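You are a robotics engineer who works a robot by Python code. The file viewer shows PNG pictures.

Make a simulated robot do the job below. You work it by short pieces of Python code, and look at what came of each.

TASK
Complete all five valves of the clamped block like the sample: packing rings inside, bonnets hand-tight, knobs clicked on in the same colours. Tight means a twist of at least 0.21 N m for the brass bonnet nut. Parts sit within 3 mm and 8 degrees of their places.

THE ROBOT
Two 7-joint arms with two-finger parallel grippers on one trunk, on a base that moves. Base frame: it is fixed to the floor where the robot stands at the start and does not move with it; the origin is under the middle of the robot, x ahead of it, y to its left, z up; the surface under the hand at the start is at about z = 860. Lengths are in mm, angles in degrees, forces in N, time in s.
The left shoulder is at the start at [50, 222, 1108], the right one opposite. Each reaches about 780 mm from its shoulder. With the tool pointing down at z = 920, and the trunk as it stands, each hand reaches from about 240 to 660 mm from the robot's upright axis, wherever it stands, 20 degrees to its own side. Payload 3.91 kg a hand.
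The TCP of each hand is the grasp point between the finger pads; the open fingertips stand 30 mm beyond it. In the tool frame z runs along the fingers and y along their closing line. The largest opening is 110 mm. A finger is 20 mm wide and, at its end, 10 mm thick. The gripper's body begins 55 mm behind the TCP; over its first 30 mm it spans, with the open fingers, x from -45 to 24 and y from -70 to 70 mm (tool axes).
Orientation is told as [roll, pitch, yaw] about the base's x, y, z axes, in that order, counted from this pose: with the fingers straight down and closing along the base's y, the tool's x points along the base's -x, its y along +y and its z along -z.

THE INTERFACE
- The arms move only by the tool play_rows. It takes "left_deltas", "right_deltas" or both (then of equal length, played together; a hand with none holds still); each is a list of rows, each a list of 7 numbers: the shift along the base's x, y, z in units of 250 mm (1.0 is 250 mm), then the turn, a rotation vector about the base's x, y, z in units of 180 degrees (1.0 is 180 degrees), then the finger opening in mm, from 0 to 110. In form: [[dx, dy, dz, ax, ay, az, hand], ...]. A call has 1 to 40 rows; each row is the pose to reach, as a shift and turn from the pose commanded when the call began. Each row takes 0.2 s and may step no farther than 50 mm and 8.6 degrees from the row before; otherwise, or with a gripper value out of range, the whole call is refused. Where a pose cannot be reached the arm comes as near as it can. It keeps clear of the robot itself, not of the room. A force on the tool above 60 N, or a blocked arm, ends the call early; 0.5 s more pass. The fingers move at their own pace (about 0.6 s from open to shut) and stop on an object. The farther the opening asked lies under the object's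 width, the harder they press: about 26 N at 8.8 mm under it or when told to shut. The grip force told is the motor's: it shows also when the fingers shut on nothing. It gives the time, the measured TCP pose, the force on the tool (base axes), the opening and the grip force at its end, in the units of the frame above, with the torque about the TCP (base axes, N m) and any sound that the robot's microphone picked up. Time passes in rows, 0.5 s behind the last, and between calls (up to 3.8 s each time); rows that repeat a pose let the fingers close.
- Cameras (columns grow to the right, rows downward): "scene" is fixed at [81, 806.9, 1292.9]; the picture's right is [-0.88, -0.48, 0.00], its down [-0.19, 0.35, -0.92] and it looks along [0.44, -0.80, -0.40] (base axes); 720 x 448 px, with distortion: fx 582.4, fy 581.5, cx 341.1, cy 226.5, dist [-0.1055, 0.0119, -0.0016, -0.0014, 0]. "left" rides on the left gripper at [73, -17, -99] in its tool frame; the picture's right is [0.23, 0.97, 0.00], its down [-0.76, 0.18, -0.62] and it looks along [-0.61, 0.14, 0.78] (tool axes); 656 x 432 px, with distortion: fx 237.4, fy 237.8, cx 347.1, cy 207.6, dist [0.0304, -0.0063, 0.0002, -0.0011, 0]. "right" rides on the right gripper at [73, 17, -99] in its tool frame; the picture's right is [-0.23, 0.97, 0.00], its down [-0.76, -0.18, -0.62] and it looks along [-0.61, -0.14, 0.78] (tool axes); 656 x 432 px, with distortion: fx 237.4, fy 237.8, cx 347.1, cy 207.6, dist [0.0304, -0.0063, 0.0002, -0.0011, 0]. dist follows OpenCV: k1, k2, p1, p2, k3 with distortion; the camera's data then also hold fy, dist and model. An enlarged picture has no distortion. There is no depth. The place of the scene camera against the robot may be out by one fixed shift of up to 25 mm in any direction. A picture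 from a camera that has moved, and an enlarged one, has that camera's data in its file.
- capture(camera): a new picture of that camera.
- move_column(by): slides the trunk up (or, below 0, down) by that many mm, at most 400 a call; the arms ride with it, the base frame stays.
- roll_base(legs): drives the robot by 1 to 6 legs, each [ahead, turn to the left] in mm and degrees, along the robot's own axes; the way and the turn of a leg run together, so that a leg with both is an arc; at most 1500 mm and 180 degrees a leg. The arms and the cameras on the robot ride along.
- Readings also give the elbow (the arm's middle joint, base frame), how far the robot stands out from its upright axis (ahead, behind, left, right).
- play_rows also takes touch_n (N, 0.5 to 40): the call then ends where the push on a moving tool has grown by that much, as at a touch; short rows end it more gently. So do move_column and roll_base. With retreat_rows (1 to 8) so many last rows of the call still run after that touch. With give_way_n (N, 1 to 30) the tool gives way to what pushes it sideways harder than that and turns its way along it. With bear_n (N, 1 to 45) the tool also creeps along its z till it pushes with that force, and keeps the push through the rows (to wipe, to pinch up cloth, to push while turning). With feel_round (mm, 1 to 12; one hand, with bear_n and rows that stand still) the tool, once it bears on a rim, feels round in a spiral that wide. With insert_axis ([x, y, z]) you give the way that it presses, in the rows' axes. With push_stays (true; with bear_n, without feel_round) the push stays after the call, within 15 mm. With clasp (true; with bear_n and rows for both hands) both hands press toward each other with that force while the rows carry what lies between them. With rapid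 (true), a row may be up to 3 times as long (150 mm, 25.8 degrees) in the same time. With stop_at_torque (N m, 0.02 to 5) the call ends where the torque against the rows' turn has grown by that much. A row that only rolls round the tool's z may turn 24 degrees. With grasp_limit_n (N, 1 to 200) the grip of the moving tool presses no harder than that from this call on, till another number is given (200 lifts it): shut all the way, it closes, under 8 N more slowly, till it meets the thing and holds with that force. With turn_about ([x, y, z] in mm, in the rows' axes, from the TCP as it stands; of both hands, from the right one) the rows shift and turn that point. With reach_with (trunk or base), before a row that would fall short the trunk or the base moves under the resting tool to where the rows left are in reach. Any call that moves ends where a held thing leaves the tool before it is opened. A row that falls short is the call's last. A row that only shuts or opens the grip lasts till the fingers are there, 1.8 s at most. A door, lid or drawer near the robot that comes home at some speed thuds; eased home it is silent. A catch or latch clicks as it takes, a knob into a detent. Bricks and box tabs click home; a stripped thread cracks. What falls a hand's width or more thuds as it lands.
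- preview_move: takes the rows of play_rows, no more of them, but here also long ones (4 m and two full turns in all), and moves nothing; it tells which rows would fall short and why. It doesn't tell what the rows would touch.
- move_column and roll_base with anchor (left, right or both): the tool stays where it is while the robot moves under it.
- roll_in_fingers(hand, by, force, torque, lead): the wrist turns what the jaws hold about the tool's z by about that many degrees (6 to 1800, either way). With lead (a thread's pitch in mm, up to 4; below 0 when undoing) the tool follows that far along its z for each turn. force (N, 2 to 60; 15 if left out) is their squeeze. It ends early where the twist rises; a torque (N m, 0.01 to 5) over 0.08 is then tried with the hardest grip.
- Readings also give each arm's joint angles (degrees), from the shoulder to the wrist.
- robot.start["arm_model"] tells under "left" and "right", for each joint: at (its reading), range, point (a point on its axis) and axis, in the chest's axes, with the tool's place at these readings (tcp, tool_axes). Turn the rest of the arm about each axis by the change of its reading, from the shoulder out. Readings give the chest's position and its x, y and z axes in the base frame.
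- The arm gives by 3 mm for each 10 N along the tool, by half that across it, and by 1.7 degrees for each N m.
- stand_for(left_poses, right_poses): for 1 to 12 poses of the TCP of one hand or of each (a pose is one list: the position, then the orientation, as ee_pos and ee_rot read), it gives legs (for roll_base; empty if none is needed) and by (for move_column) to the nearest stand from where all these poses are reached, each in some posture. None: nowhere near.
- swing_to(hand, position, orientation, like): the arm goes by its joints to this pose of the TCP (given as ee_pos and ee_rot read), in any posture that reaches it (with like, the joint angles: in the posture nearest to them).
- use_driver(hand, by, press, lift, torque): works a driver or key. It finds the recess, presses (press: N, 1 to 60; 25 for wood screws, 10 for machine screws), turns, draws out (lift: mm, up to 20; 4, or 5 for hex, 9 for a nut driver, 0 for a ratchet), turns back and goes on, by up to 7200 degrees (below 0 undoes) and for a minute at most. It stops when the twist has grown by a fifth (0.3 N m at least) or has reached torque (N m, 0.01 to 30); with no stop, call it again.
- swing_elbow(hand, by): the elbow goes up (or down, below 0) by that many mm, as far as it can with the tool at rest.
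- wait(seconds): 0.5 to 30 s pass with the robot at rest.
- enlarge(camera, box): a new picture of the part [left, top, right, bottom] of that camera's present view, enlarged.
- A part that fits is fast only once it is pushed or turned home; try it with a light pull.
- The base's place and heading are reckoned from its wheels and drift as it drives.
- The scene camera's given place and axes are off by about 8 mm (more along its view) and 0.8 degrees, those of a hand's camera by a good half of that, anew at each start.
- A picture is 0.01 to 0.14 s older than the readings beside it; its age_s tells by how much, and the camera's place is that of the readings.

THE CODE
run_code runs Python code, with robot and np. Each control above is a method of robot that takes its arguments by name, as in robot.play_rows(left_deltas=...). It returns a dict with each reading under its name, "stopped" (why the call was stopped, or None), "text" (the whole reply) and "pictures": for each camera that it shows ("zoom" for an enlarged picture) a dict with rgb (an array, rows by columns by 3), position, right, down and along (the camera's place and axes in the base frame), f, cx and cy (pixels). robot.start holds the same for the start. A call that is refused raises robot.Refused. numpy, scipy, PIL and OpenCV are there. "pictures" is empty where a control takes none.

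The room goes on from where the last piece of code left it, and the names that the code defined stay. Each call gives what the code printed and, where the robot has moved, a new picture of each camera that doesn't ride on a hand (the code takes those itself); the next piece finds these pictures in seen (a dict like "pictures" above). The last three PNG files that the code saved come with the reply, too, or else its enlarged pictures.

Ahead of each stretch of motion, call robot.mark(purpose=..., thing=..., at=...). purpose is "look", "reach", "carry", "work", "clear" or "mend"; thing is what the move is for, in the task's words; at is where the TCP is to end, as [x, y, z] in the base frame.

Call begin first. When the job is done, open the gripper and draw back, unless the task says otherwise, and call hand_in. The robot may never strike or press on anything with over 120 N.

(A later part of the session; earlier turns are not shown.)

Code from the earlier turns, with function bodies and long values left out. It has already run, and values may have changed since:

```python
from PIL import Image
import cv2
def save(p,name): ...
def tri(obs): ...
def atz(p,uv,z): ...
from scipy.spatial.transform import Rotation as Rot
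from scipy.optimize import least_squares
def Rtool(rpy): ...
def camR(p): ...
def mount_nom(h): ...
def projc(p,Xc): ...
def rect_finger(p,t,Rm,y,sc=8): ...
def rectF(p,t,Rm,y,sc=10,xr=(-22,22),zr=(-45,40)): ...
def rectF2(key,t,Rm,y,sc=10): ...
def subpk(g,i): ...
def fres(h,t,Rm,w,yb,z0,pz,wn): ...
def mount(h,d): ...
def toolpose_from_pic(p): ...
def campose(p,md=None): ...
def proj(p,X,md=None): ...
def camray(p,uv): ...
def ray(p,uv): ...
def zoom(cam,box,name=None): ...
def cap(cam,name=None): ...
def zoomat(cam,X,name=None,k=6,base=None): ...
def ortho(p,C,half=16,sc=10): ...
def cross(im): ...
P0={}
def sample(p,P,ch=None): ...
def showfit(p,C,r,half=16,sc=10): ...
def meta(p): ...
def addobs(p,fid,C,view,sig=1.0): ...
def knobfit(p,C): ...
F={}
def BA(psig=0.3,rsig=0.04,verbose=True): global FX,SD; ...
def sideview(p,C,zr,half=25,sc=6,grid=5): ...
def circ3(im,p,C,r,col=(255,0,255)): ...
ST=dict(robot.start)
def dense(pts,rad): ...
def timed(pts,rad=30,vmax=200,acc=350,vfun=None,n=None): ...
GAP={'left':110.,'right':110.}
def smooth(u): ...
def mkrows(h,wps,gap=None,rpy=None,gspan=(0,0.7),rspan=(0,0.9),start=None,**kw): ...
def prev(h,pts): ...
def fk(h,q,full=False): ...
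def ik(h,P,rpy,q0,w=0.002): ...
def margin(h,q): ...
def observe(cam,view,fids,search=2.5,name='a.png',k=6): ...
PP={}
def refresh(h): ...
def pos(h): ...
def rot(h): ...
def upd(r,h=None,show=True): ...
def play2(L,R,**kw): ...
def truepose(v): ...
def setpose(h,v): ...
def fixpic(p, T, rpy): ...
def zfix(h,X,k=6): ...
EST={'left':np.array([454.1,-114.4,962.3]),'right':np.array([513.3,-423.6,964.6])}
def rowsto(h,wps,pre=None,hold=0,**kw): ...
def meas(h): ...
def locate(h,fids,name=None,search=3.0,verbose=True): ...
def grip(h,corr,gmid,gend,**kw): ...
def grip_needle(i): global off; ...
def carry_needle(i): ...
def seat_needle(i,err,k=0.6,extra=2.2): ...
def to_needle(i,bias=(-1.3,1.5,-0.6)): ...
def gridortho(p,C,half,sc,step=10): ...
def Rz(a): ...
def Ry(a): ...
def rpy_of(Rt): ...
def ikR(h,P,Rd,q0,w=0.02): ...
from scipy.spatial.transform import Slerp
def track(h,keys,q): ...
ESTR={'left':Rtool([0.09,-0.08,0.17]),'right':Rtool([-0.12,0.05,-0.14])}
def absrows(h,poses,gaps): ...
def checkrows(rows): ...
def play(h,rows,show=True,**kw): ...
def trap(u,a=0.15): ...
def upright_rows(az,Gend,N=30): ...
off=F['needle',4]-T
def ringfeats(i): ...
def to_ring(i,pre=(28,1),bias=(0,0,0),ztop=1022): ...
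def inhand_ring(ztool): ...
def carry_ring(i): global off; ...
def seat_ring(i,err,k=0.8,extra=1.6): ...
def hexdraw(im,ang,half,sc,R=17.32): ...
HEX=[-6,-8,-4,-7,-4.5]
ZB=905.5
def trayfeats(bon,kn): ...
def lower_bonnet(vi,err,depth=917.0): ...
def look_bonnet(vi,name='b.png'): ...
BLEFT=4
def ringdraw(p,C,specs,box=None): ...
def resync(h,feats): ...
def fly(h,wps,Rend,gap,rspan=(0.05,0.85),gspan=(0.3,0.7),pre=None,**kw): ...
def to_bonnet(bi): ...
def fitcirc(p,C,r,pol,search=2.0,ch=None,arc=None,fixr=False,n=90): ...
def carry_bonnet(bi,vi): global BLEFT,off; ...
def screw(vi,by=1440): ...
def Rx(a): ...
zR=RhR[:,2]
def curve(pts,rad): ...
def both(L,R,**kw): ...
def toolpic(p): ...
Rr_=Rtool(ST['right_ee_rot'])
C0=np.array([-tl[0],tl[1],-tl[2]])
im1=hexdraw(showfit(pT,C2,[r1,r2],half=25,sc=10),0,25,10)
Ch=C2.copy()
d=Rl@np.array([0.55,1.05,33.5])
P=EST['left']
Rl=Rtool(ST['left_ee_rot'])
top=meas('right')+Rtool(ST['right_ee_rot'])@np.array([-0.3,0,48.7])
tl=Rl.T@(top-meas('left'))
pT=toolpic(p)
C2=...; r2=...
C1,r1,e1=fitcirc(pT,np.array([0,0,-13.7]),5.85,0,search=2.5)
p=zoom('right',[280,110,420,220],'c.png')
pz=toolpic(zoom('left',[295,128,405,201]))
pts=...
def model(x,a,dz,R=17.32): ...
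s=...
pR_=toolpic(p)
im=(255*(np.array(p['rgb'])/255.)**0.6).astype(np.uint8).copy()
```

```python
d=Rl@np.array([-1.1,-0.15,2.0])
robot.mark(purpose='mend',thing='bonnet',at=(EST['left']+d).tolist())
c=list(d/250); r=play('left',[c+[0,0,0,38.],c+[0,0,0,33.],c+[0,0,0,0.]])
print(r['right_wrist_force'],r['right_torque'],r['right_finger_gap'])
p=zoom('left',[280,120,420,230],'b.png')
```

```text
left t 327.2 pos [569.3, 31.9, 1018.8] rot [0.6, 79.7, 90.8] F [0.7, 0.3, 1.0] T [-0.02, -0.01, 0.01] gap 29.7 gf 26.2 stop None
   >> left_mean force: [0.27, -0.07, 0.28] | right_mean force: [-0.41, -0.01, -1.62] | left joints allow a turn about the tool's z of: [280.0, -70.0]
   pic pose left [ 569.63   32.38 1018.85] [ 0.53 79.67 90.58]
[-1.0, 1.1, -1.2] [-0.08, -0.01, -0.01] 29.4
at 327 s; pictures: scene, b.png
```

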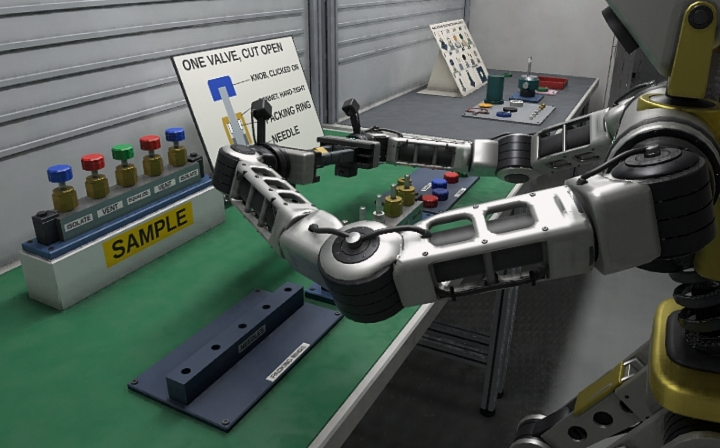

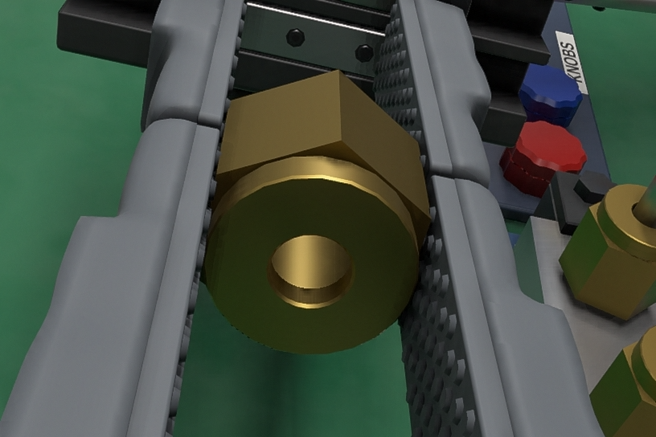

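```python
N=28; U=np.arange(1,N+1)/N
RwR=Rtool([0,0,HEX[1]-60]); PwR=np.r_[F['bonnet',1][:2],965]
cR=curve([EST['right'],EST['right']-zR*110,np.array([540,-250,995]),PwR],[(60,50),(40,25)])
slR=Slerp([0,1],Rot.from_matrix([ESTR['right'],RwR]))
pR=[(cR(float(trap(u,0.25))),slR(float(trap((u-0.17)/0.72,0.2))).as_matrix()) for u in U]
RwL=Rtool([0,0,0]); PwL=np.r_[F['stem',2][:2],1013.5]
cL=curve([EST['left'],np.array([500,15,1035]),np.array([PwL[0],PwL[1],1030]),PwL],[(40,25),(22,14)])
slL=Slerp([0,1],Rot.from_matrix([ESTR['left'],RwL]))
pL=[(cL(float(trap((u-0.2)/0.8,0.3))),slL(float(trap((u-0.2)/0.7,0.2))).as_matrix()) for u in U]
rR=[[0,0,0,0,0,0,42.]]*2+absrows('right',pR,[42]*N); rL=[[0,0,0,0,0,0,0.]]*2+absrows('left',pL,[0]*N)
print(checkrows(rR),checkrows(rL)); pv=robot.preview_move(left_deltas=rL,right_deltas=rR)['text']; print(pv)
for (P,R),(P2,R2) in list(zip(pR,pL))[2::3]: print(P,P-190*R[:,2],'|',P2,P2+43*R2[:,2])
assert 'every row' in pv and checkrows(rR)[2]<8.55 and checkrows(rL)[2]<8.55
robot.mark(purpose='mend',thing='bonnet',at=PwL.tolist())
r=both(rL,rR)
print(ST['left_joint angles'],ST['right_joint angles'])
save(PP['left'][2],'a.png')
```

```text
(30, np.float64(12.5), np.float64(6.3)) (30, np.float64(8.4), np.float64(7.3))
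every row is in reach
[ 570.    -37.31 1007.18] [ 570.   -224.43  974.19] | [ 569.04   31.3  1018.53] [ 569.04  -11.05 1011.07]
[ 570.    -61.05 1003.  ] [ 570.75 -248.8   973.82] | [ 568.94   31.28 1018.56] [ 568.88  -11.06 1011.03]
[569.67 -97.14 996.91] [ 577.49 -286.6  1009.02] | [ 562.21   29.69 1020.16] [ 558.14  -11.42 1008.24]
[ 566.86 -134.28  992.73] [ 581.65 -309.59 1064.48] | [ 544.86   25.59 1024.3 ] [ 534.74  -10.33 1002.95]
[ 560.69 -171.22  991.43] [ 577.71 -314.04 1115.58] | [ 521.03   20.01 1029.54] [508.39  -7.67 999.16]
[ 551.36 -207.5   992.91] [ 565.62 -302.99 1156.55] | [ 496.75   14.55 1032.71] [485.57  -3.05 995.11]
[ 540.14 -242.98  990.23] [ 546.96 -281.47 1176.17] | [ 472.22    9.44 1032.  ] [466.29   2.29 990.02]
[ 528.09 -264.65  975.31] [ 528.5  -266.78 1165.3 ] | [ 454.82    5.96 1023.13] [454.28   5.41 980.14]
[ 522.24 -271.85  965.64] [ 522.24 -271.85 1155.64] | [ 453.01    5.6  1014.12] [453.01   5.6  971.12]
left t 333.6 pos [453.5, 6.1, 1013.7] rot [-0.1, 0.1, 0.1] F [-0.3, -0.2, 0.1] T [0.02, 0.0, -0.01] gap 29.7 gf 25.8 stop None
right t 333.6 pos [522.2, -273.3, 964.8] rot [0.0, -0.1, -68.2] F [-0.6, 0.3, -0.7] T [0.01, -0.01, 0.0] gap 41.5 gf 0.0 stop None
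   >> left joints allow a turn about the tool's z of: [240.0, -100.0] | right joints allow a turn about the tool's z of: [250.0, -90.0]
   pic pose left [ 454.68    6.14 1012.96] [0.04 0.12 0.05]
   pic pose right [ 521.14 -273.51  964.96] [ -0.    -0.13 -68.25]
[101.5, 12.5, -86.3, 81.4, 100.4, -97.6, 70.1] [93.0, 44.8, -84.6, 79.0, -89.5, 97.8, -77.4]
at 334 s; pictures: scene, a.png
```

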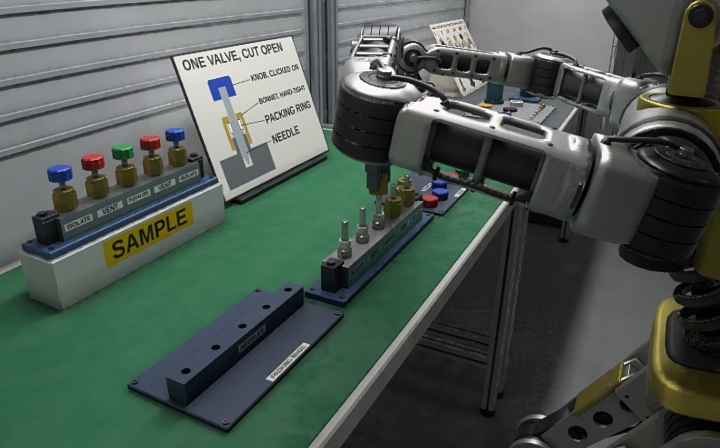

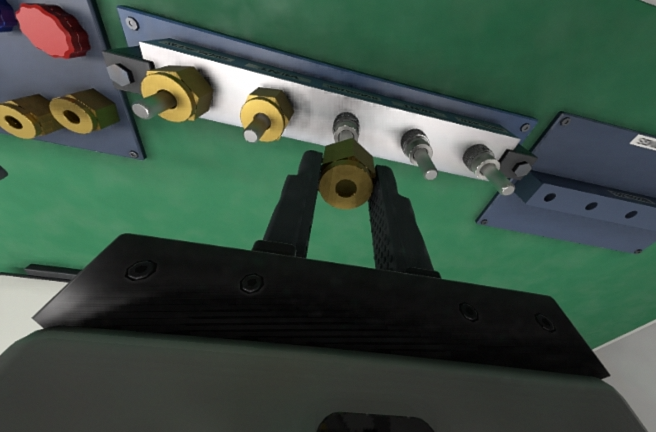

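```python
vi=2
T=locate('left',[('stem',j) for j in (0,1,3,4)]+[('hole',0),('hole',1),('hole',2),('knob',0)],name='c.png')
C=T+Rtool(PP['left'][1])@np.array([0,0,13.7]); p=zfix('left',C,k=5); C2,r2,e2=fitcirc(p,C,6.0,+1,search=2.5); print('bonnet seen',C2-T,r2,e2,'minus stem',C2[:2]-F['stem',vi][:2])
pl=zfix('left',F['stem',vi]+[0,0,10],k=3); ps=zoomat('scene',F['stem',vi]+[0,0,10])
Image.fromarray(np.hstack([sideview(ps,F['stem',vi],(930,1005),half=25,sc=8),sideview(pl,F['stem',vi],(930,1005),half=25,sc=8),showfit(p,C2,r2,half=30,sc=10)])).save('b.png')
```

```text
skip ('stem', 3) 3.7 0.079
   skip ('knob', 0) 14.33 0
   located left [ 453.98    6.43 1013.33] [-0.09  0.13  0.05] n 6 maxres 2.4 | minus aim [ 0.97  0.83 -0.17] | minus meas [-0.06 -0.09  0.2 ]
bonnet seen [  0.2   -0.15 -13.7 ] 5.971563239600829 0.01631440106539321 minus stem [1.17 0.68]
at 334 s; pictures: c.png, b.png
```

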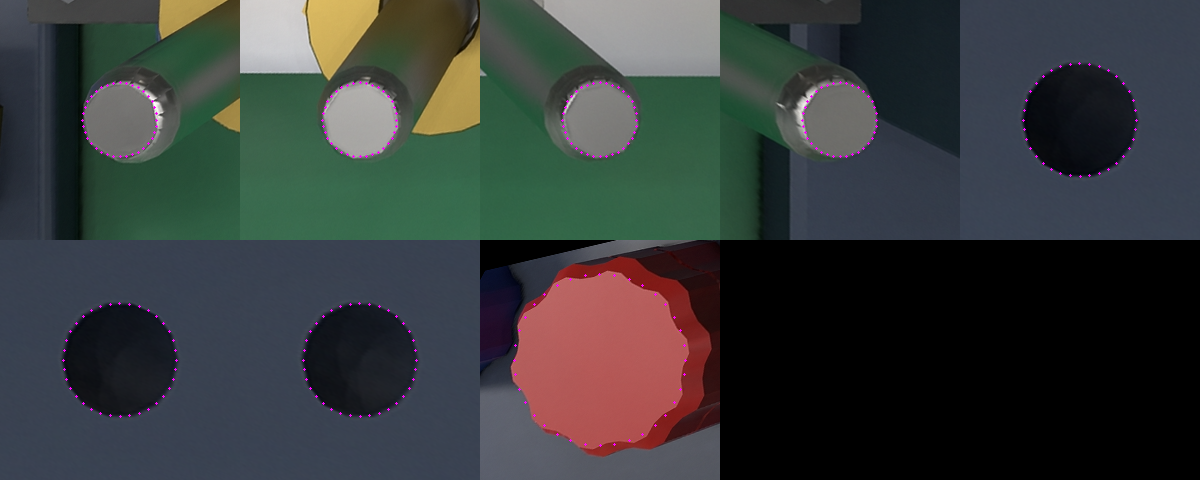

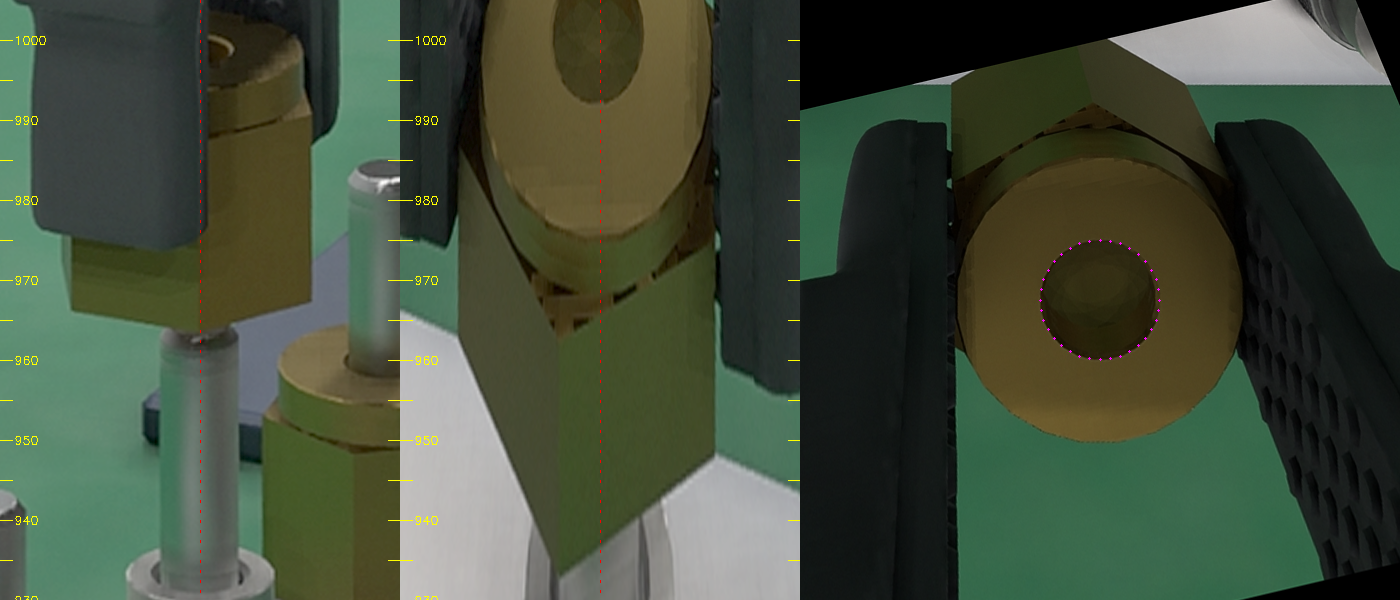

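```python
P=EST['left']; tgt=P+[-1.2,-0.5,-59.5]
robot.mark(purpose='carry',thing='bonnet',at=tgt.tolist())
r=play('left',rowsto('left',[(tgt[0],tgt[1],P[2]-8),tgt],rad=4,vmax=25,acc=60,vfun=lambda X,s,L:8 if L-s<6 else 99),touch_n=4)
T=locate('left',[('stem',j) for j in (0,1,3,4)]+[('hole',0),('hole',1)]); print('foot',T[2]-42.7,'TCP minus axis',T[:2]-F['boss',2][:2])
ps=zoomat('scene',F['boss',vi]+[0,0,15]); pl=zfix('left',F['boss',vi]+[0,0,25],k=3)
Image.fromarray(np.hstack([sideview(ps,F['boss',vi],(900,970),half=28,sc=8),sideview(pl,F['boss',vi],(900,970),half=28,sc=8)])).save('b.png')
```

```text
left t 337.5 pos [451.4, 4.5, 958.4] rot [-0.1, 0.0, 0.1] F [-0.5, 0.2, -0.8] T [0.03, -0.06, 0.01] gap 29.7 gf 26.4 stop stopped in row 17 (left hand): the force on the tool changed by as much as was asked; the commanded pose now lies on the row's line, as far along as the tool got
   >> left joints allow a turn about the tool's z of: [240.0, -100.0] | stopped in row 17 (left hand): the force on the tool changed by as much as was asked; the commanded pose now lies on the row's line, as far along as the tool got
   pic pose left [452.72   5.89 958.14] [-0.1   0.03  0.13]
   (aim reset)
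   located left [452.14   5.51 958.04] [-0.04  0.01  0.12] n 5 maxres 1.9 | minus aim [ 0.13 -0.08 -0.03] | minus meas [ 0.13 -0.08 -0.03]
foot 915.3368079181225 TCP minus axis [-0.87 -0.09]
at 337 s; pictures: scene, b.png
```

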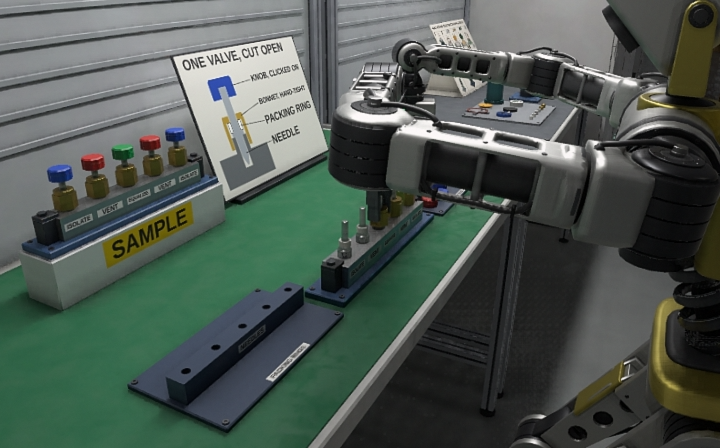

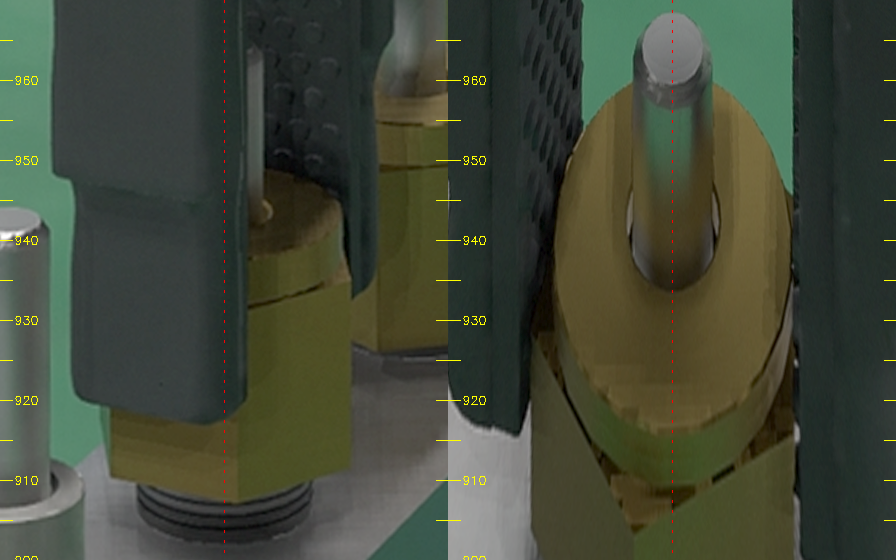

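```python
robot.mark(purpose='work',thing='bonnet',at=[F['boss',2][0],F['boss',2][1],953.5])
r=robot.roll_in_fingers(hand='left',by=1440,force=15,torque=0.30,lead=1.5)
upd(r,'left'); print(ST['left_joint angles'])
ps=zoomat('scene',F['boss',2]+[0,0,15]); Image.fromarray(sideview(ps,F['boss',2],(895,955),half=30,sc=12)).save('b.png'); save(PP['left'][2],'a.png')
```

```text
left t 402.9 pos [453.0, 4.9, 953.8] rot [0.1, -0.3, -137.9] F [-0.6, 0.0, -0.7] T [0.01, -0.01, 0.02] gap 45.5 gf 0.0 stop the twist at the wrist rose to the torque asked for
   >> left_mean force: [-0.12, 0.12, -0.09] | right_mean force: [0.23, 0.04, 0.27] | fingers rolled: 1071.0 | strokes: 8 | stopped: the twist at the wrist rose to the torque asked for
   pic pose left [453.44   6.43 954.1 ] [   0.12   -0.36 -137.97]
[77.0, 9.2, -64.3, 84.6, 74.2, -111.4, -68.5]
at 403 s; pictures: scene, b.png, a.png
```

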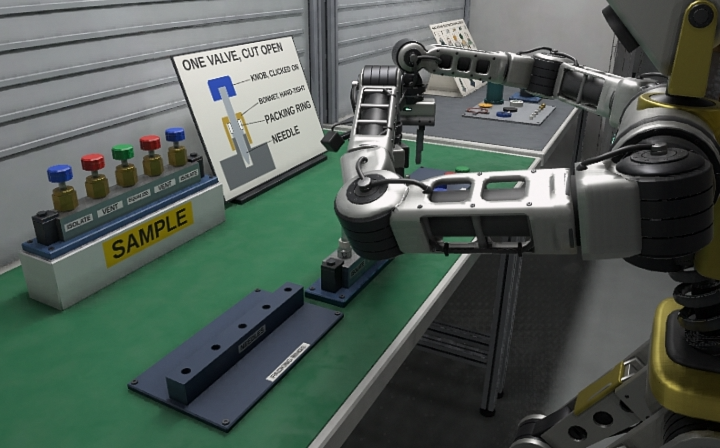

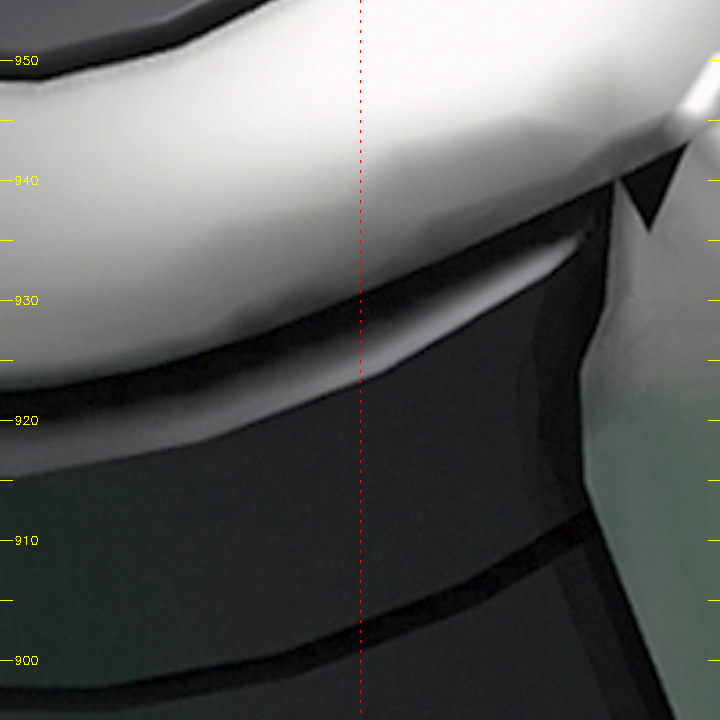

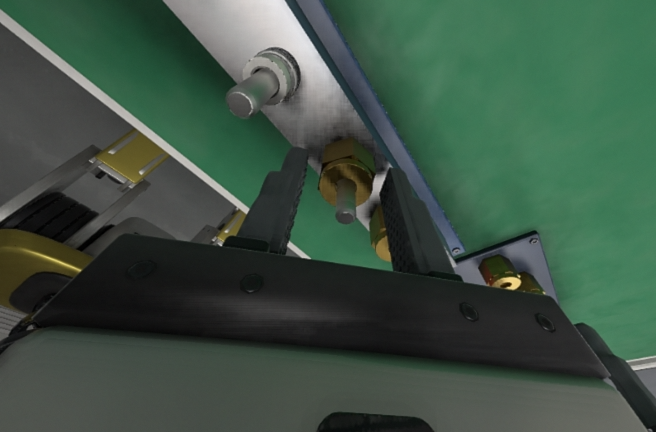

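```python
EST['left']=meas('left'); ESTR['left']=Rtool(ST['left_ee_rot']); GAP['left']=45.5
T=locate('right',[('bonnet',0),('bonnet',1),('knob',1),('knob',2),('knob',3)])
P=EST['left']
L=rowsto('left',[(P[0],P[1],1050),(410,340,1180)],rad=[(48,90)],vmax=200)
g=np.r_[F['bonnet',1][:2],ZB]; EST['right']=0.5*(EST['right']+T)
Rr=rowsto('right',[g],vmax=50,n=10); Rr=[[0,0,0,0,0,0,42.]]*max(0,len(L)-len(Rr))+Rr
pv=robot.preview_move(left_deltas=L,right_deltas=Rr)['text']; print(pv); assert 'every row' in pv
robot.mark(purpose='clear',thing='bonnet',at=[410,340,1180])
r=both(L,Rr)
T=locate('right',trayfeats(range(2),range(4)),name='b.png'); print('bonnet rel',F['bonnet',1]-T)
ims=[]
for j in range(5):
    p=zoomat('scene',F['boss',j]+[0,0,25]); ims.append(sideview(p,F['boss',j],(900,972),half=20,sc=8))
Image.fromarray(np.hstack(ims)).save('c.png'); save(PP['right'][2],'a.png')
```

```text
skip ('knob', 1) 14.97 0
   skip ('knob', 2) 12.95 0
   skip ('knob', 3) 19.01 0
   located right [ 521.35 -272.2   963.57] [  0.01  -0.1  -68.23] n 2 maxres 0.4 | minus aim [-0.5   0.12 -1.43] | minus meas [ 0.1   0.42 -1.2 ]
every row is in reach
left t 406.2 pos [410.3, 338.4, 1181.5] rot [0.1, -0.5, -137.9] F [1.1, -0.7, 0.3] T [-0.01, -0.06, 0.0] gap 45.5 gf 0.1 stop None
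right t 406.2 pos [521.9, -273.8, 906.6] rot [0.0, -0.1, -68.2] F [-0.8, -0.3, 0.1] T [0.02, -0.02, 0.0] gap 41.5 gf 0.1 stop None
   >> left joints allow a turn about the tool's z of: [60.0, -290.0] | right joints allow a turn about the tool's z of: [250.0, -90.0]
   pic pose left [ 411.62  340.28 1179.93] [   0.12   -0.39 -137.95]
   pic pose right [ 522.49 -272.48  906.44] [ -0.02  -0.18 -68.13]
   skip ('knob', 0) 14.65 0
   skip ('knob', 1) 14.8 0
   skip ('knob', 2) 11.58 0
   skip ('knob', 3) 21.26 0
   located right [ 521.09 -272.53  905.39] [ -0.01  -0.14 -68.19] n 2 maxres 0.6 | minus aim [-0.76 -0.2  -0.11] | minus meas [-0.61  0.21 -0.62]
bonnet rel [  0.76   0.2  -10.17]
at 406 s; pictures: scene, b.png, c.png, a.png
```

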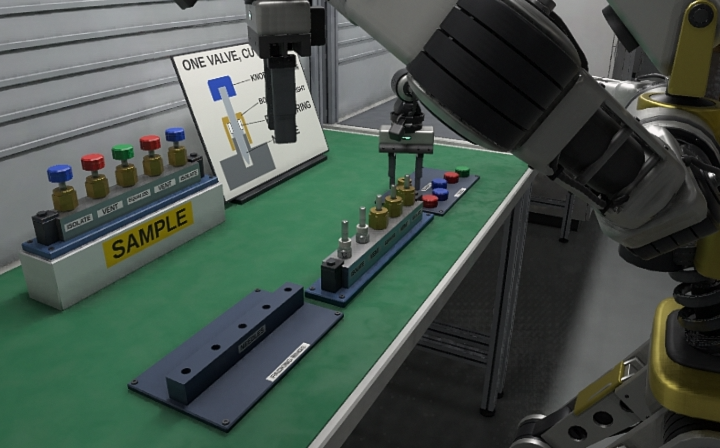

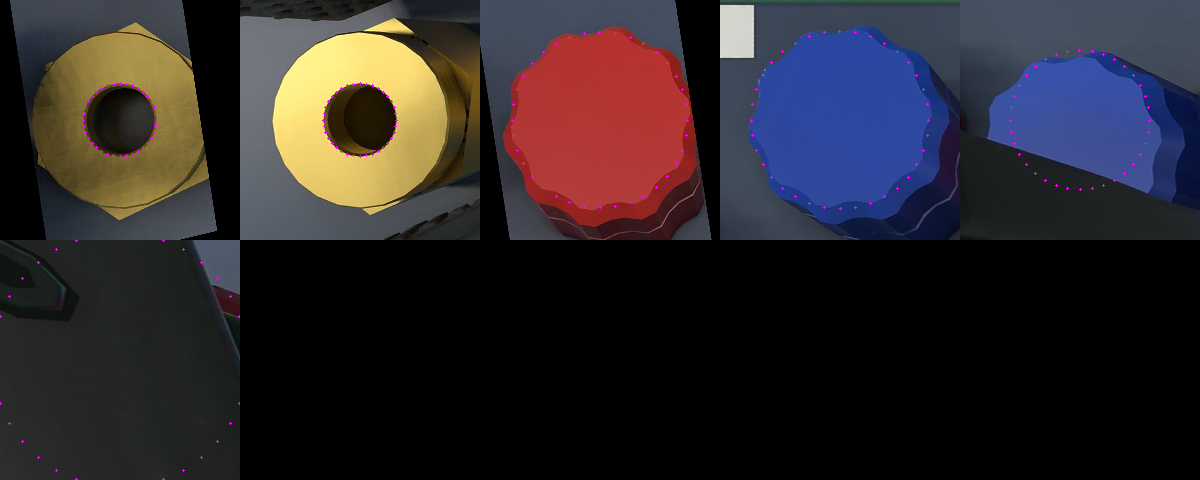

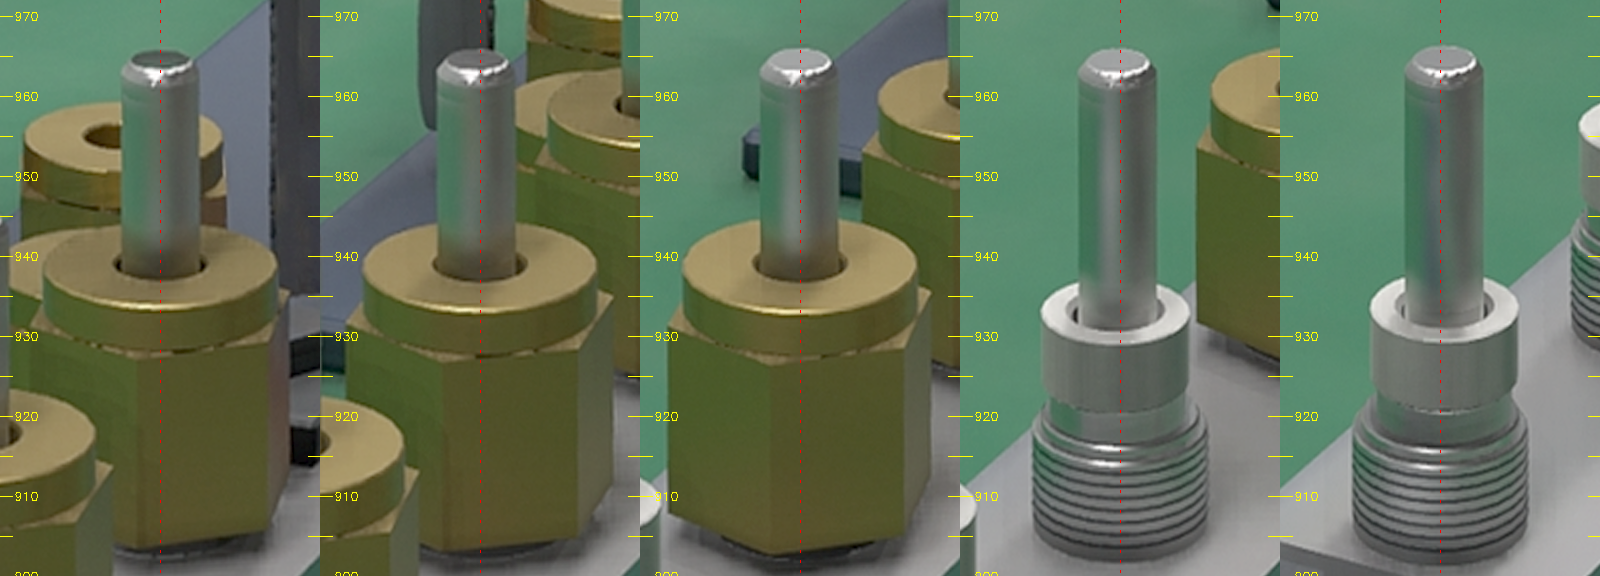

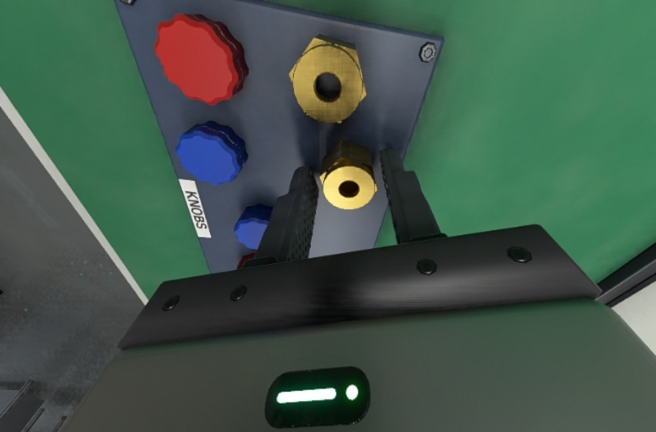

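```python
def carry_bonnet(bi,vi):
    global off,BLEFT
    d=F['bonnet',bi]-pos('right')
    robot.mark(purpose='reach',thing='bonnet',at=[F['bonnet',bi][0],F['bonnet',bi][1],ZB])
    grip('right',[d[0]*0.7,d[1]*0.7,0],36,0.0)
    T=pos('right'); T=locate('right',trayfeats(range(bi+1),range(2))); ot=Rtool(PP['right'][1]).T@(F['bonnet',bi]-T); print('bonnet in tool',ot); ot[1]=0
    assert 27<ST['right_finger_gap']<31
    BLEFT=bi; Rend=Rtool([0,0,-5]); off=Rend@ot
    P=EST['right']; tgt=np.r_[F['stem',vi][:2],964.3+6+29-off[2]]
    robot.mark(purpose='carry',thing='bonnet',at=[tgt[0],tgt[1],955])
    wps=[(P[0],P[1],958),(518,tgt[1]-95,1005),(tgt[0],tgt[1],1028),tgt]
    rows=fly('right',wps,Rend,0,rspan=(0.2,0.85),rad=[(22,40),(70,50),(35,16)],vmax=125,acc=200)
    r=play('right',rows)
    assert r['stopped'] is None
    T=locate('right',[('stem',j) for j in range(5) if j!=vi]+[('hole',0),('hole',1),('hole',2)])
    C=T+Rtool(PP['right'][1])@np.array([0,0,-off[2]]); p=zfix('right',C,k=5); C2,r2,e2=fitcirc(p,C,6.0,+1,search=2.5)
    print('bonnet seen',C2-T,round(r2,2),round(e2,3)); err=C2[:2]-F['stem',vi][:2]; print('bonnet minus stem',err)
    pl=zfix('right',F['stem',vi]+[0,0,10],k=3); ps=zoomat('scene',F['stem',vi]+[0,0,10])
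    Image.fromarray(np.hstack([sideview(ps,F['stem',vi],(930,1005),half=25,sc=8),sideview(pl,F['stem',vi],(930,1005),half=25,sc=8),showfit(p,C2,r2,half=30,sc=10)])).save('b.png')
    return err
Pt=timed([(522,-272,905.5),(522,-272,958),(518,-30,1005),(453,65.5,1028),(453,65.5,1009.5)],rad=[(22,40),(70,50),(35,16)],vmax=125,acc=200); print(Pt[::2])
err=carry_bonnet(1,3); print(ST['right_joint angles'])
```

```text
[[ 522.   -272.    909.21]
 [ 522.   -272.    936.41]
 [ 521.74 -256.38  958.03]
 [ 521.   -211.75  969.7 ]
 [ 520.22 -164.54  978.87]
 [ 519.44 -117.33  988.04]
 [ 517.39  -70.19  997.28]
 [ 507.51  -24.2  1006.86]
 [ 485.74   17.4  1016.42]
 [ 461.67   52.76 1023.19]
 [ 453.03   65.46 1013.2 ]]
right t 407.2 pos [522.4, -273.7, 906.6] rot [0.0, -0.1, -68.2] F [0.8, -0.6, 0.3] T [-0.02, 0.03, 0.01] gap 29.5 gf 25.6 stop None
   >> right joints allow a turn about the tool's z of: [250.0, -90.0]
   pic pose right [ 521.65 -272.9   906.85] [ -0.07  -0.1  -68.22]
   skip ('knob', 0) 14.72 0
   skip ('knob', 1) 14.97 0
   located right [ 521.79 -272.49  905.24] [ -0.04  -0.09 -68.16] n 2 maxres 1.1 | minus aim [-0.59 -0.3  -0.26] | minus meas [ 0.27  0.41 -0.98]
bonnet in tool [ 0.14  0.12 10.02]
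right t 411.9 pos [453.3, 64.3, 1010.3] rot [0.1, -0.1, -4.9] F [0.1, -0.3, -0.5] T [0.0, -0.02, 0.01] gap 29.5 gf 26.1 stop None
   >> right joints allow a turn about the tool's z of: [280.0, -60.0]
   pic pose right [ 453.54   66.5  1009.04] [ 0.13 -0.14 -4.93]
   located right [ 453.14   65.88 1009.12] [ 0.1  -0.13 -5.02] n 6 maxres 4.0 | minus aim [ 0.04  0.35 -0.2 ] | minus meas [ 0.22  0.08 -0.05]
bonnet seen [ -0.11   0.03 -10.02] 6.01 0.012
bonnet minus stem [-0.07  0.38]
[97.7, -1.1, -81.3, 69.3, -85.8, 100.6, -103.6]
at 412 s; pictures: scene, b.png
```

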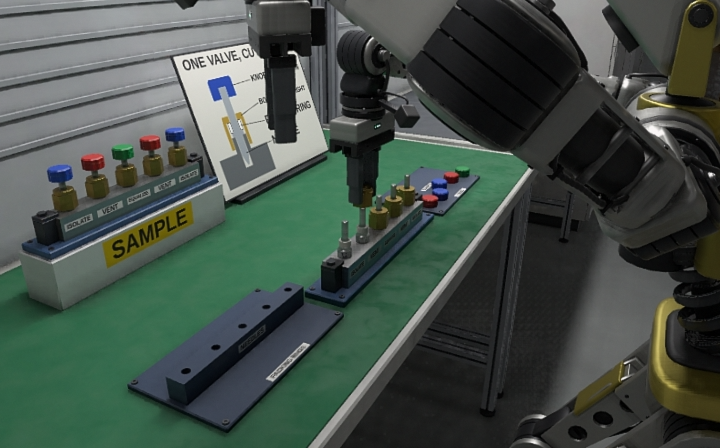

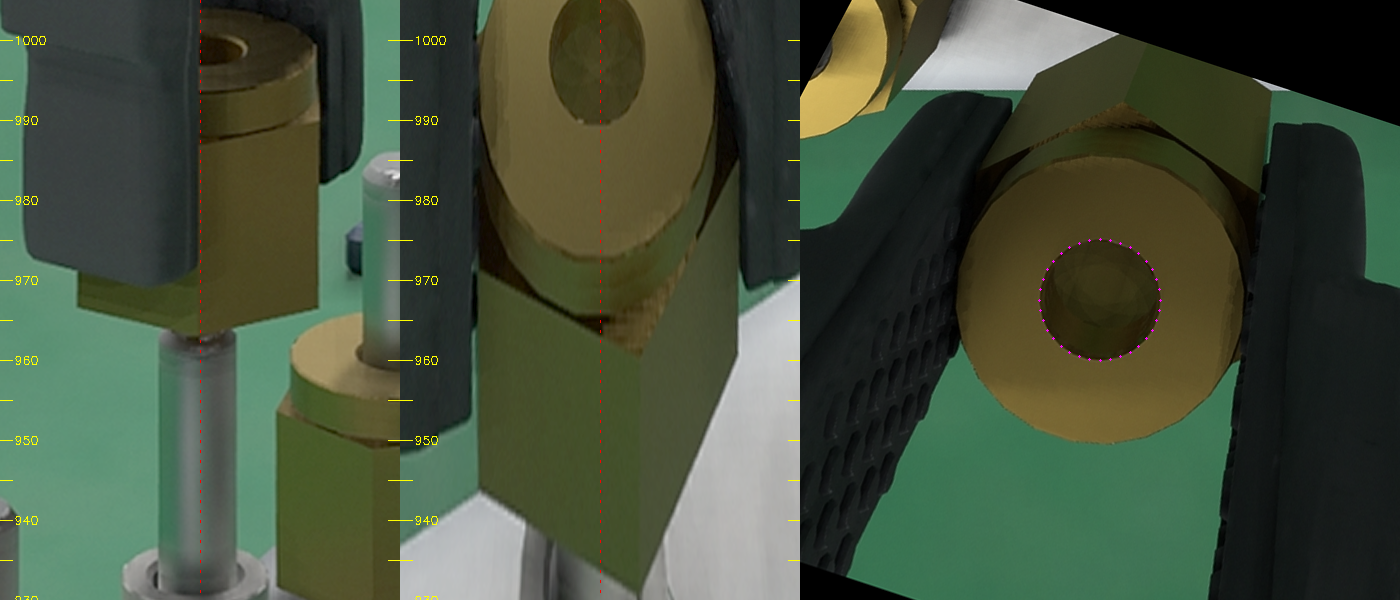

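```python
BLEFT=0
lower_bonnet(3,(-0.35,-0.1),depth=911.0)
```

```text
right t 415.9 pos [454.1, 65.4, 954.7] rot [0.0, 0.0, -5.0] F [0.7, -0.7, 0.8] T [-0.01, 0.01, -0.01] gap 29.5 gf 26.0 stop stopped in row 17 (right hand): the force on the tool changed by as much as was asked; the commanded pose now lies on the row's line, as far along as the tool got
   >> right joints allow a turn about the tool's z of: [270.0, -70.0] | stopped in row 17 (right hand): the force on the tool changed by as much as was asked; the commanded pose now lies on the row's line, as far along as the tool got
   pic pose right [453.46  64.57 954.82] [ 0.02 -0.1  -5.12]
   (aim reset)
   located right [452.7   65.89 954.24] [ 0.08 -0.04 -5.05] n 4 maxres 1.8 | minus aim [-0.58  0.51 -0.02] | minus meas [-0.58  0.51 -0.02]
bonnet foot by hand 915.2235758584965 TCP minus axis [-0.4   0.37]
at 416 s; pictures: scene, b.png
```

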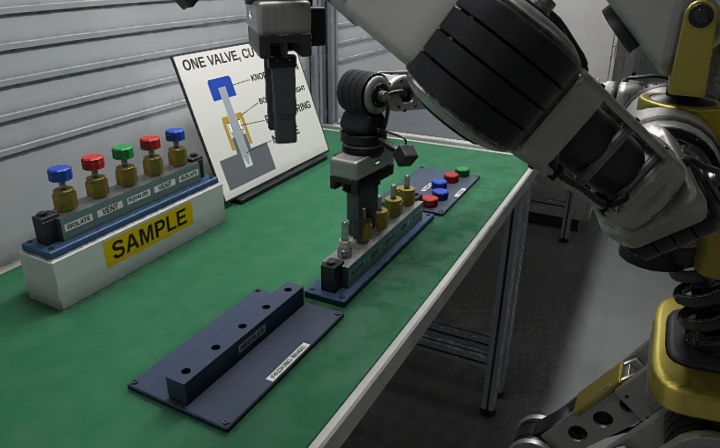

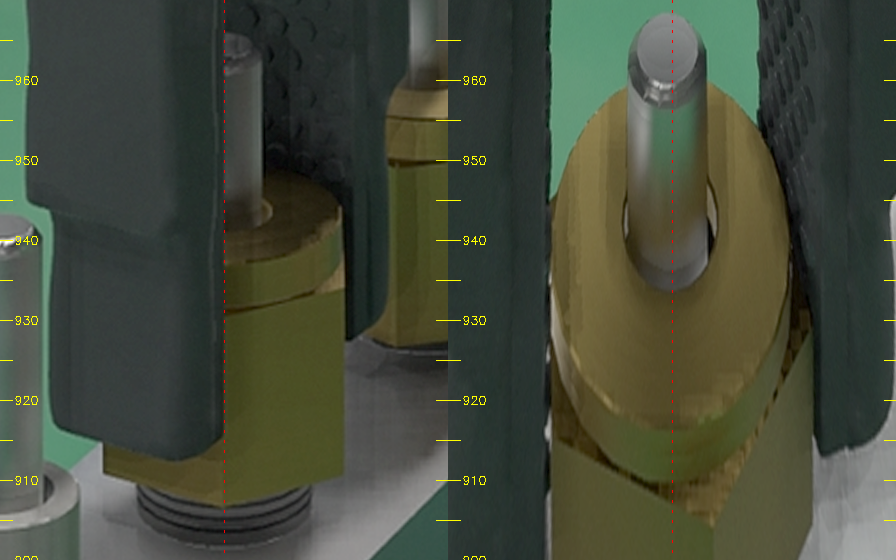

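```python
r=screw(3)
```

```text
right t 481.4 pos [453.8, 65.0, 951.2] rot [0.0, -0.5, -142.4] F [0.1, -0.5, -0.2] T [-0.02, 0.0, -0.01] gap 45.9 gf 0.1 stop the twist at the wrist rose to the torque asked for
   >> left_mean force: [-0.1, 0.15, 0.12] | right_mean force: [0.17, 0.26, 0.21] | fingers rolled: 1075.0 | strokes: 8 | stopped: the twist at the wrist rose to the torque asked for
   pic pose right [453.81  65.04 951.39] [   0.09   -0.48 -142.43]
[94.3, -0.3, -88.4, 71.5, -86.1, 93.3, 34.4]
at 481 s; pictures: scene, b.png, a.png
```

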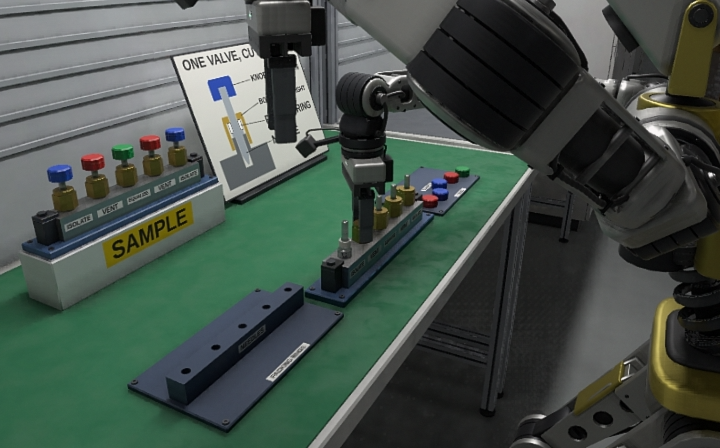

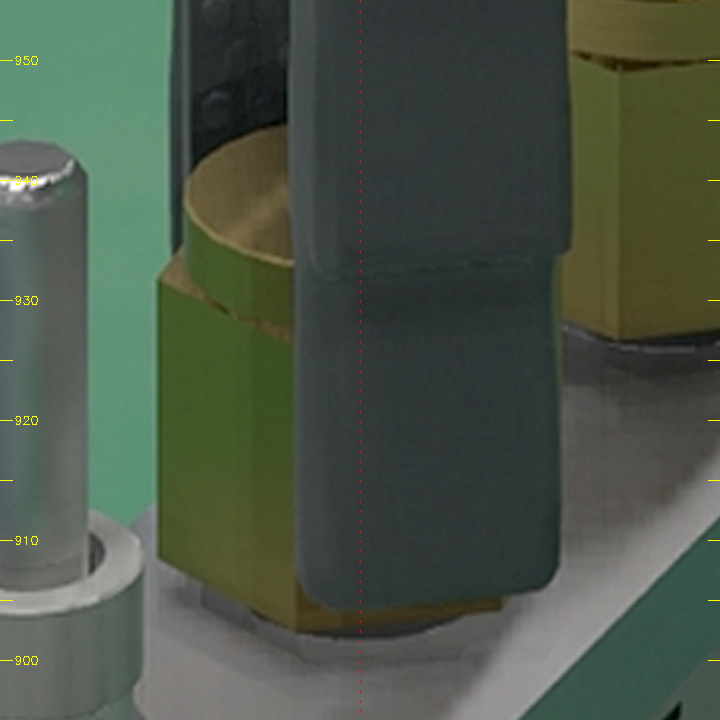

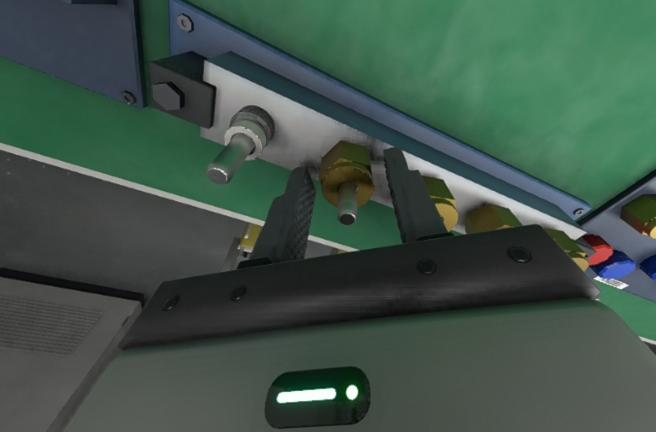

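```python
EST['right']=meas('right'); ESTR['right']=Rtool(ST['right_ee_rot']); GAP['right']=45.9
to_bonnet(0)
assert np.abs((F['bonnet',0]-pos('right'))[:2]).max()<3
err=carry_bonnet(0,4); print(ST['right_joint angles'])
```

```text
(18, np.float64(38.1), np.float64(6.0))
right t 485.4 pos [504.3, -222.7, 904.7] rot [0.1, -0.1, -65.8] F [-0.1, 0.7, -0.5] T [-0.02, -0.02, 0.03] gap 42.8 gf 0.0 stop None
   >> right joints allow a turn about the tool's z of: [240.0, -100.0]
   pic pose right [ 504.72 -222.42  904.81] [  0.02  -0.01 -65.67]
   skip ('knob', 1) 14.29 0
   skip ('knob', 2) 22.5 0
   skip ('knob', 3) 23.4 0
   skip ('knob', 4) 6.82 0
   located right [ 503.94 -221.7   904.21] [  0.05  -0.05 -65.73] n 2 maxres 0.2 | minus aim [-1.26  1.03 -1.29] | minus meas [-0.07  0.46 -0.04]
bonnet rel [ 1.26 -1.03 -8.99]
[85.8, 42.3, -85.1, 86.5, -93.4, 91.8, -70.2]
right t 486.0 pos [504.7, -224.4, 905.4] rot [0.1, -0.1, -65.7] F [0.0, -0.1, -0.4] T [0.04, -0.03, 0.02] gap 29.5 gf 26.1 stop None
   >> right joints allow a turn about the tool's z of: [240.0, -100.0]
   pic pose right [ 504.96 -222.74  904.39] [  0.04  -0.08 -65.78]
   located right [ 504.8  -221.59  904.92] [  0.03  -0.09 -65.73] n 3 maxres 3.8 | minus aim [-1.29  1.86 -0.58] | minus meas [0.47 1.58 0.52]
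bonnet in tool [-1.19 -0.1   9.69]
right t 490.7 pos [452.0, 125.4, 1008.8] rot [0.3, 0.0, -4.8] F [-0.1, 0.0, -1.7] T [-0.02, -0.01, 0.02] gap 29.5 gf 26.1 stop None
   >> right joints allow a turn about the tool's z of: [280.0, -60.0]
   pic pose right [ 453.73  125.06 1008.51] [ 0.39 -0.1  -4.85]
   located right [ 452.86  125.49 1007.93] [ 0.39 -0.05 -4.82] n 7 maxres 2.0 | minus aim [-0.32  0.02 -1.07] | minus meas [ 0.5  -0.14 -0.23]
bonnet seen [ 1.2  -0.19 -9.69] 6.08 0.012
bonnet minus stem [ 0.89 -0.17]
[98.7, -13.6, -81.9, 54.1, -86.5, 99.5, -106.6]
at 491 s; pictures: scene, b.png
```

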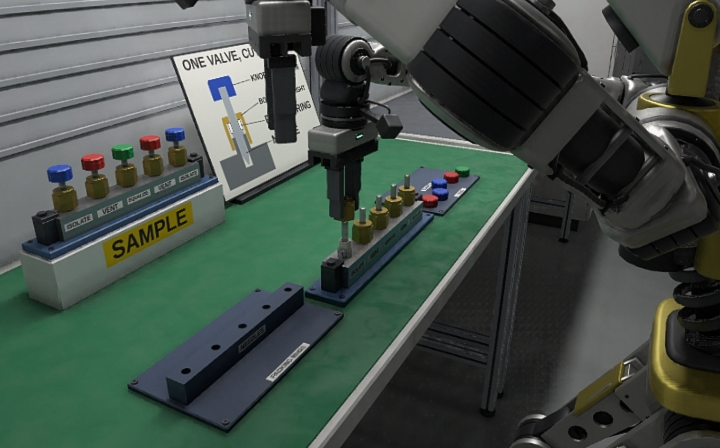

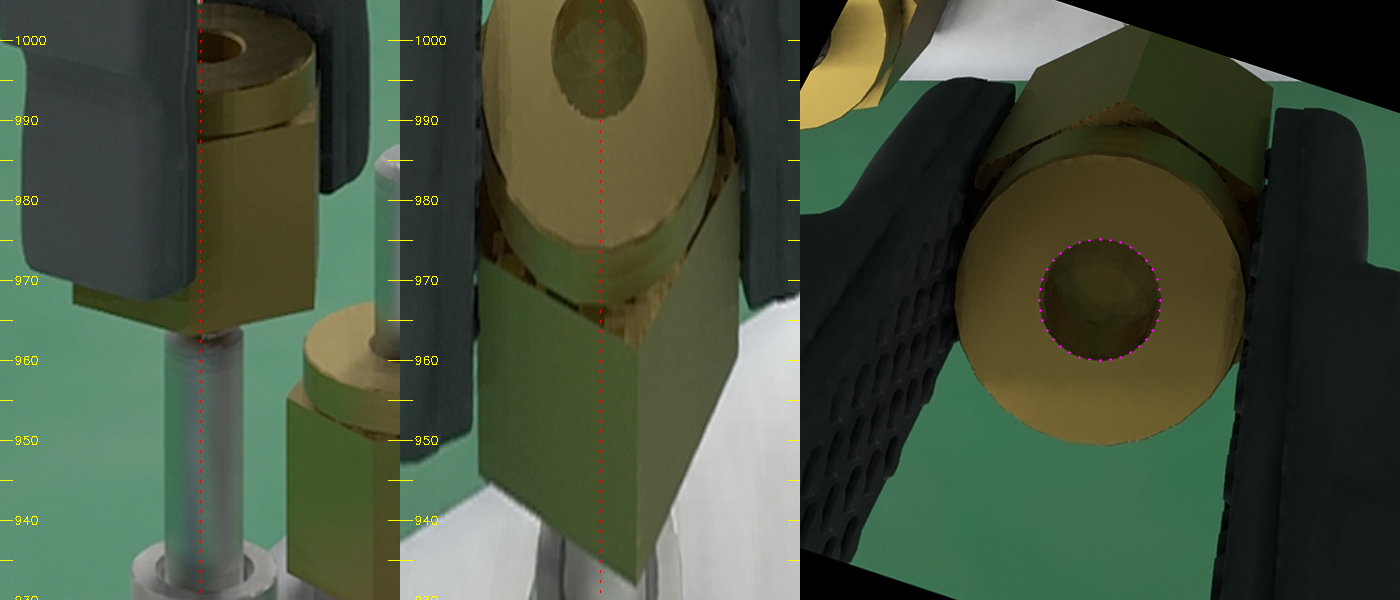

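```python
T=pos('right'); dz=(T[2]+off[2]-29)-911.0
P=EST['right']; tgt=P+[-0.45,-0.1,-dz]
robot.mark(purpose='carry',thing='bonnet',at=tgt.tolist())
rows=rowsto('right',[(tgt[0],tgt[1],P[2]-8),tgt],rad=4,vmax=25,acc=60,vfun=lambda X,s,L:8 if L-s<6 else 99)
for k,row in enumerate(rows): row[3]=-0.3/180*float(smooth((k+1)/4))
r=play('right',rows,touch_n=4)
look_bonnet(4)
```

```text
right t 494.6 pos [452.2, 124.8, 953.5] rot [0.0, -0.3, -4.8] F [1.2, 0.0, -0.1] T [-0.01, 0.07, 0.02] gap 29.5 gf 26.1 stop stopped in row 16 (right hand): the force on the tool changed by as much as was asked; the commanded pose now lies on the row's line, as far along as the tool got
   >> right joints allow a turn about the tool's z of: [270.0, -60.0] | stopped in row 16 (right hand): the force on the tool changed by as much as was asked; the commanded pose now lies on the row's line, as far along as the tool got
   pic pose right [451.92 126.51 952.04] [-0.03 -0.18 -4.84]
   (aim reset)
   located right [452.09 125.57 952.66] [-0.   -0.24 -4.83] n 3 maxres 1.6 | minus aim [ 0.54 -0.49  0.38] | minus meas [ 0.54 -0.49  0.38]
bonnet foot by hand 913.9626333409071 TCP minus axis [-1.09  0.1 ]
at 495 s; pictures: scene, b.png
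```

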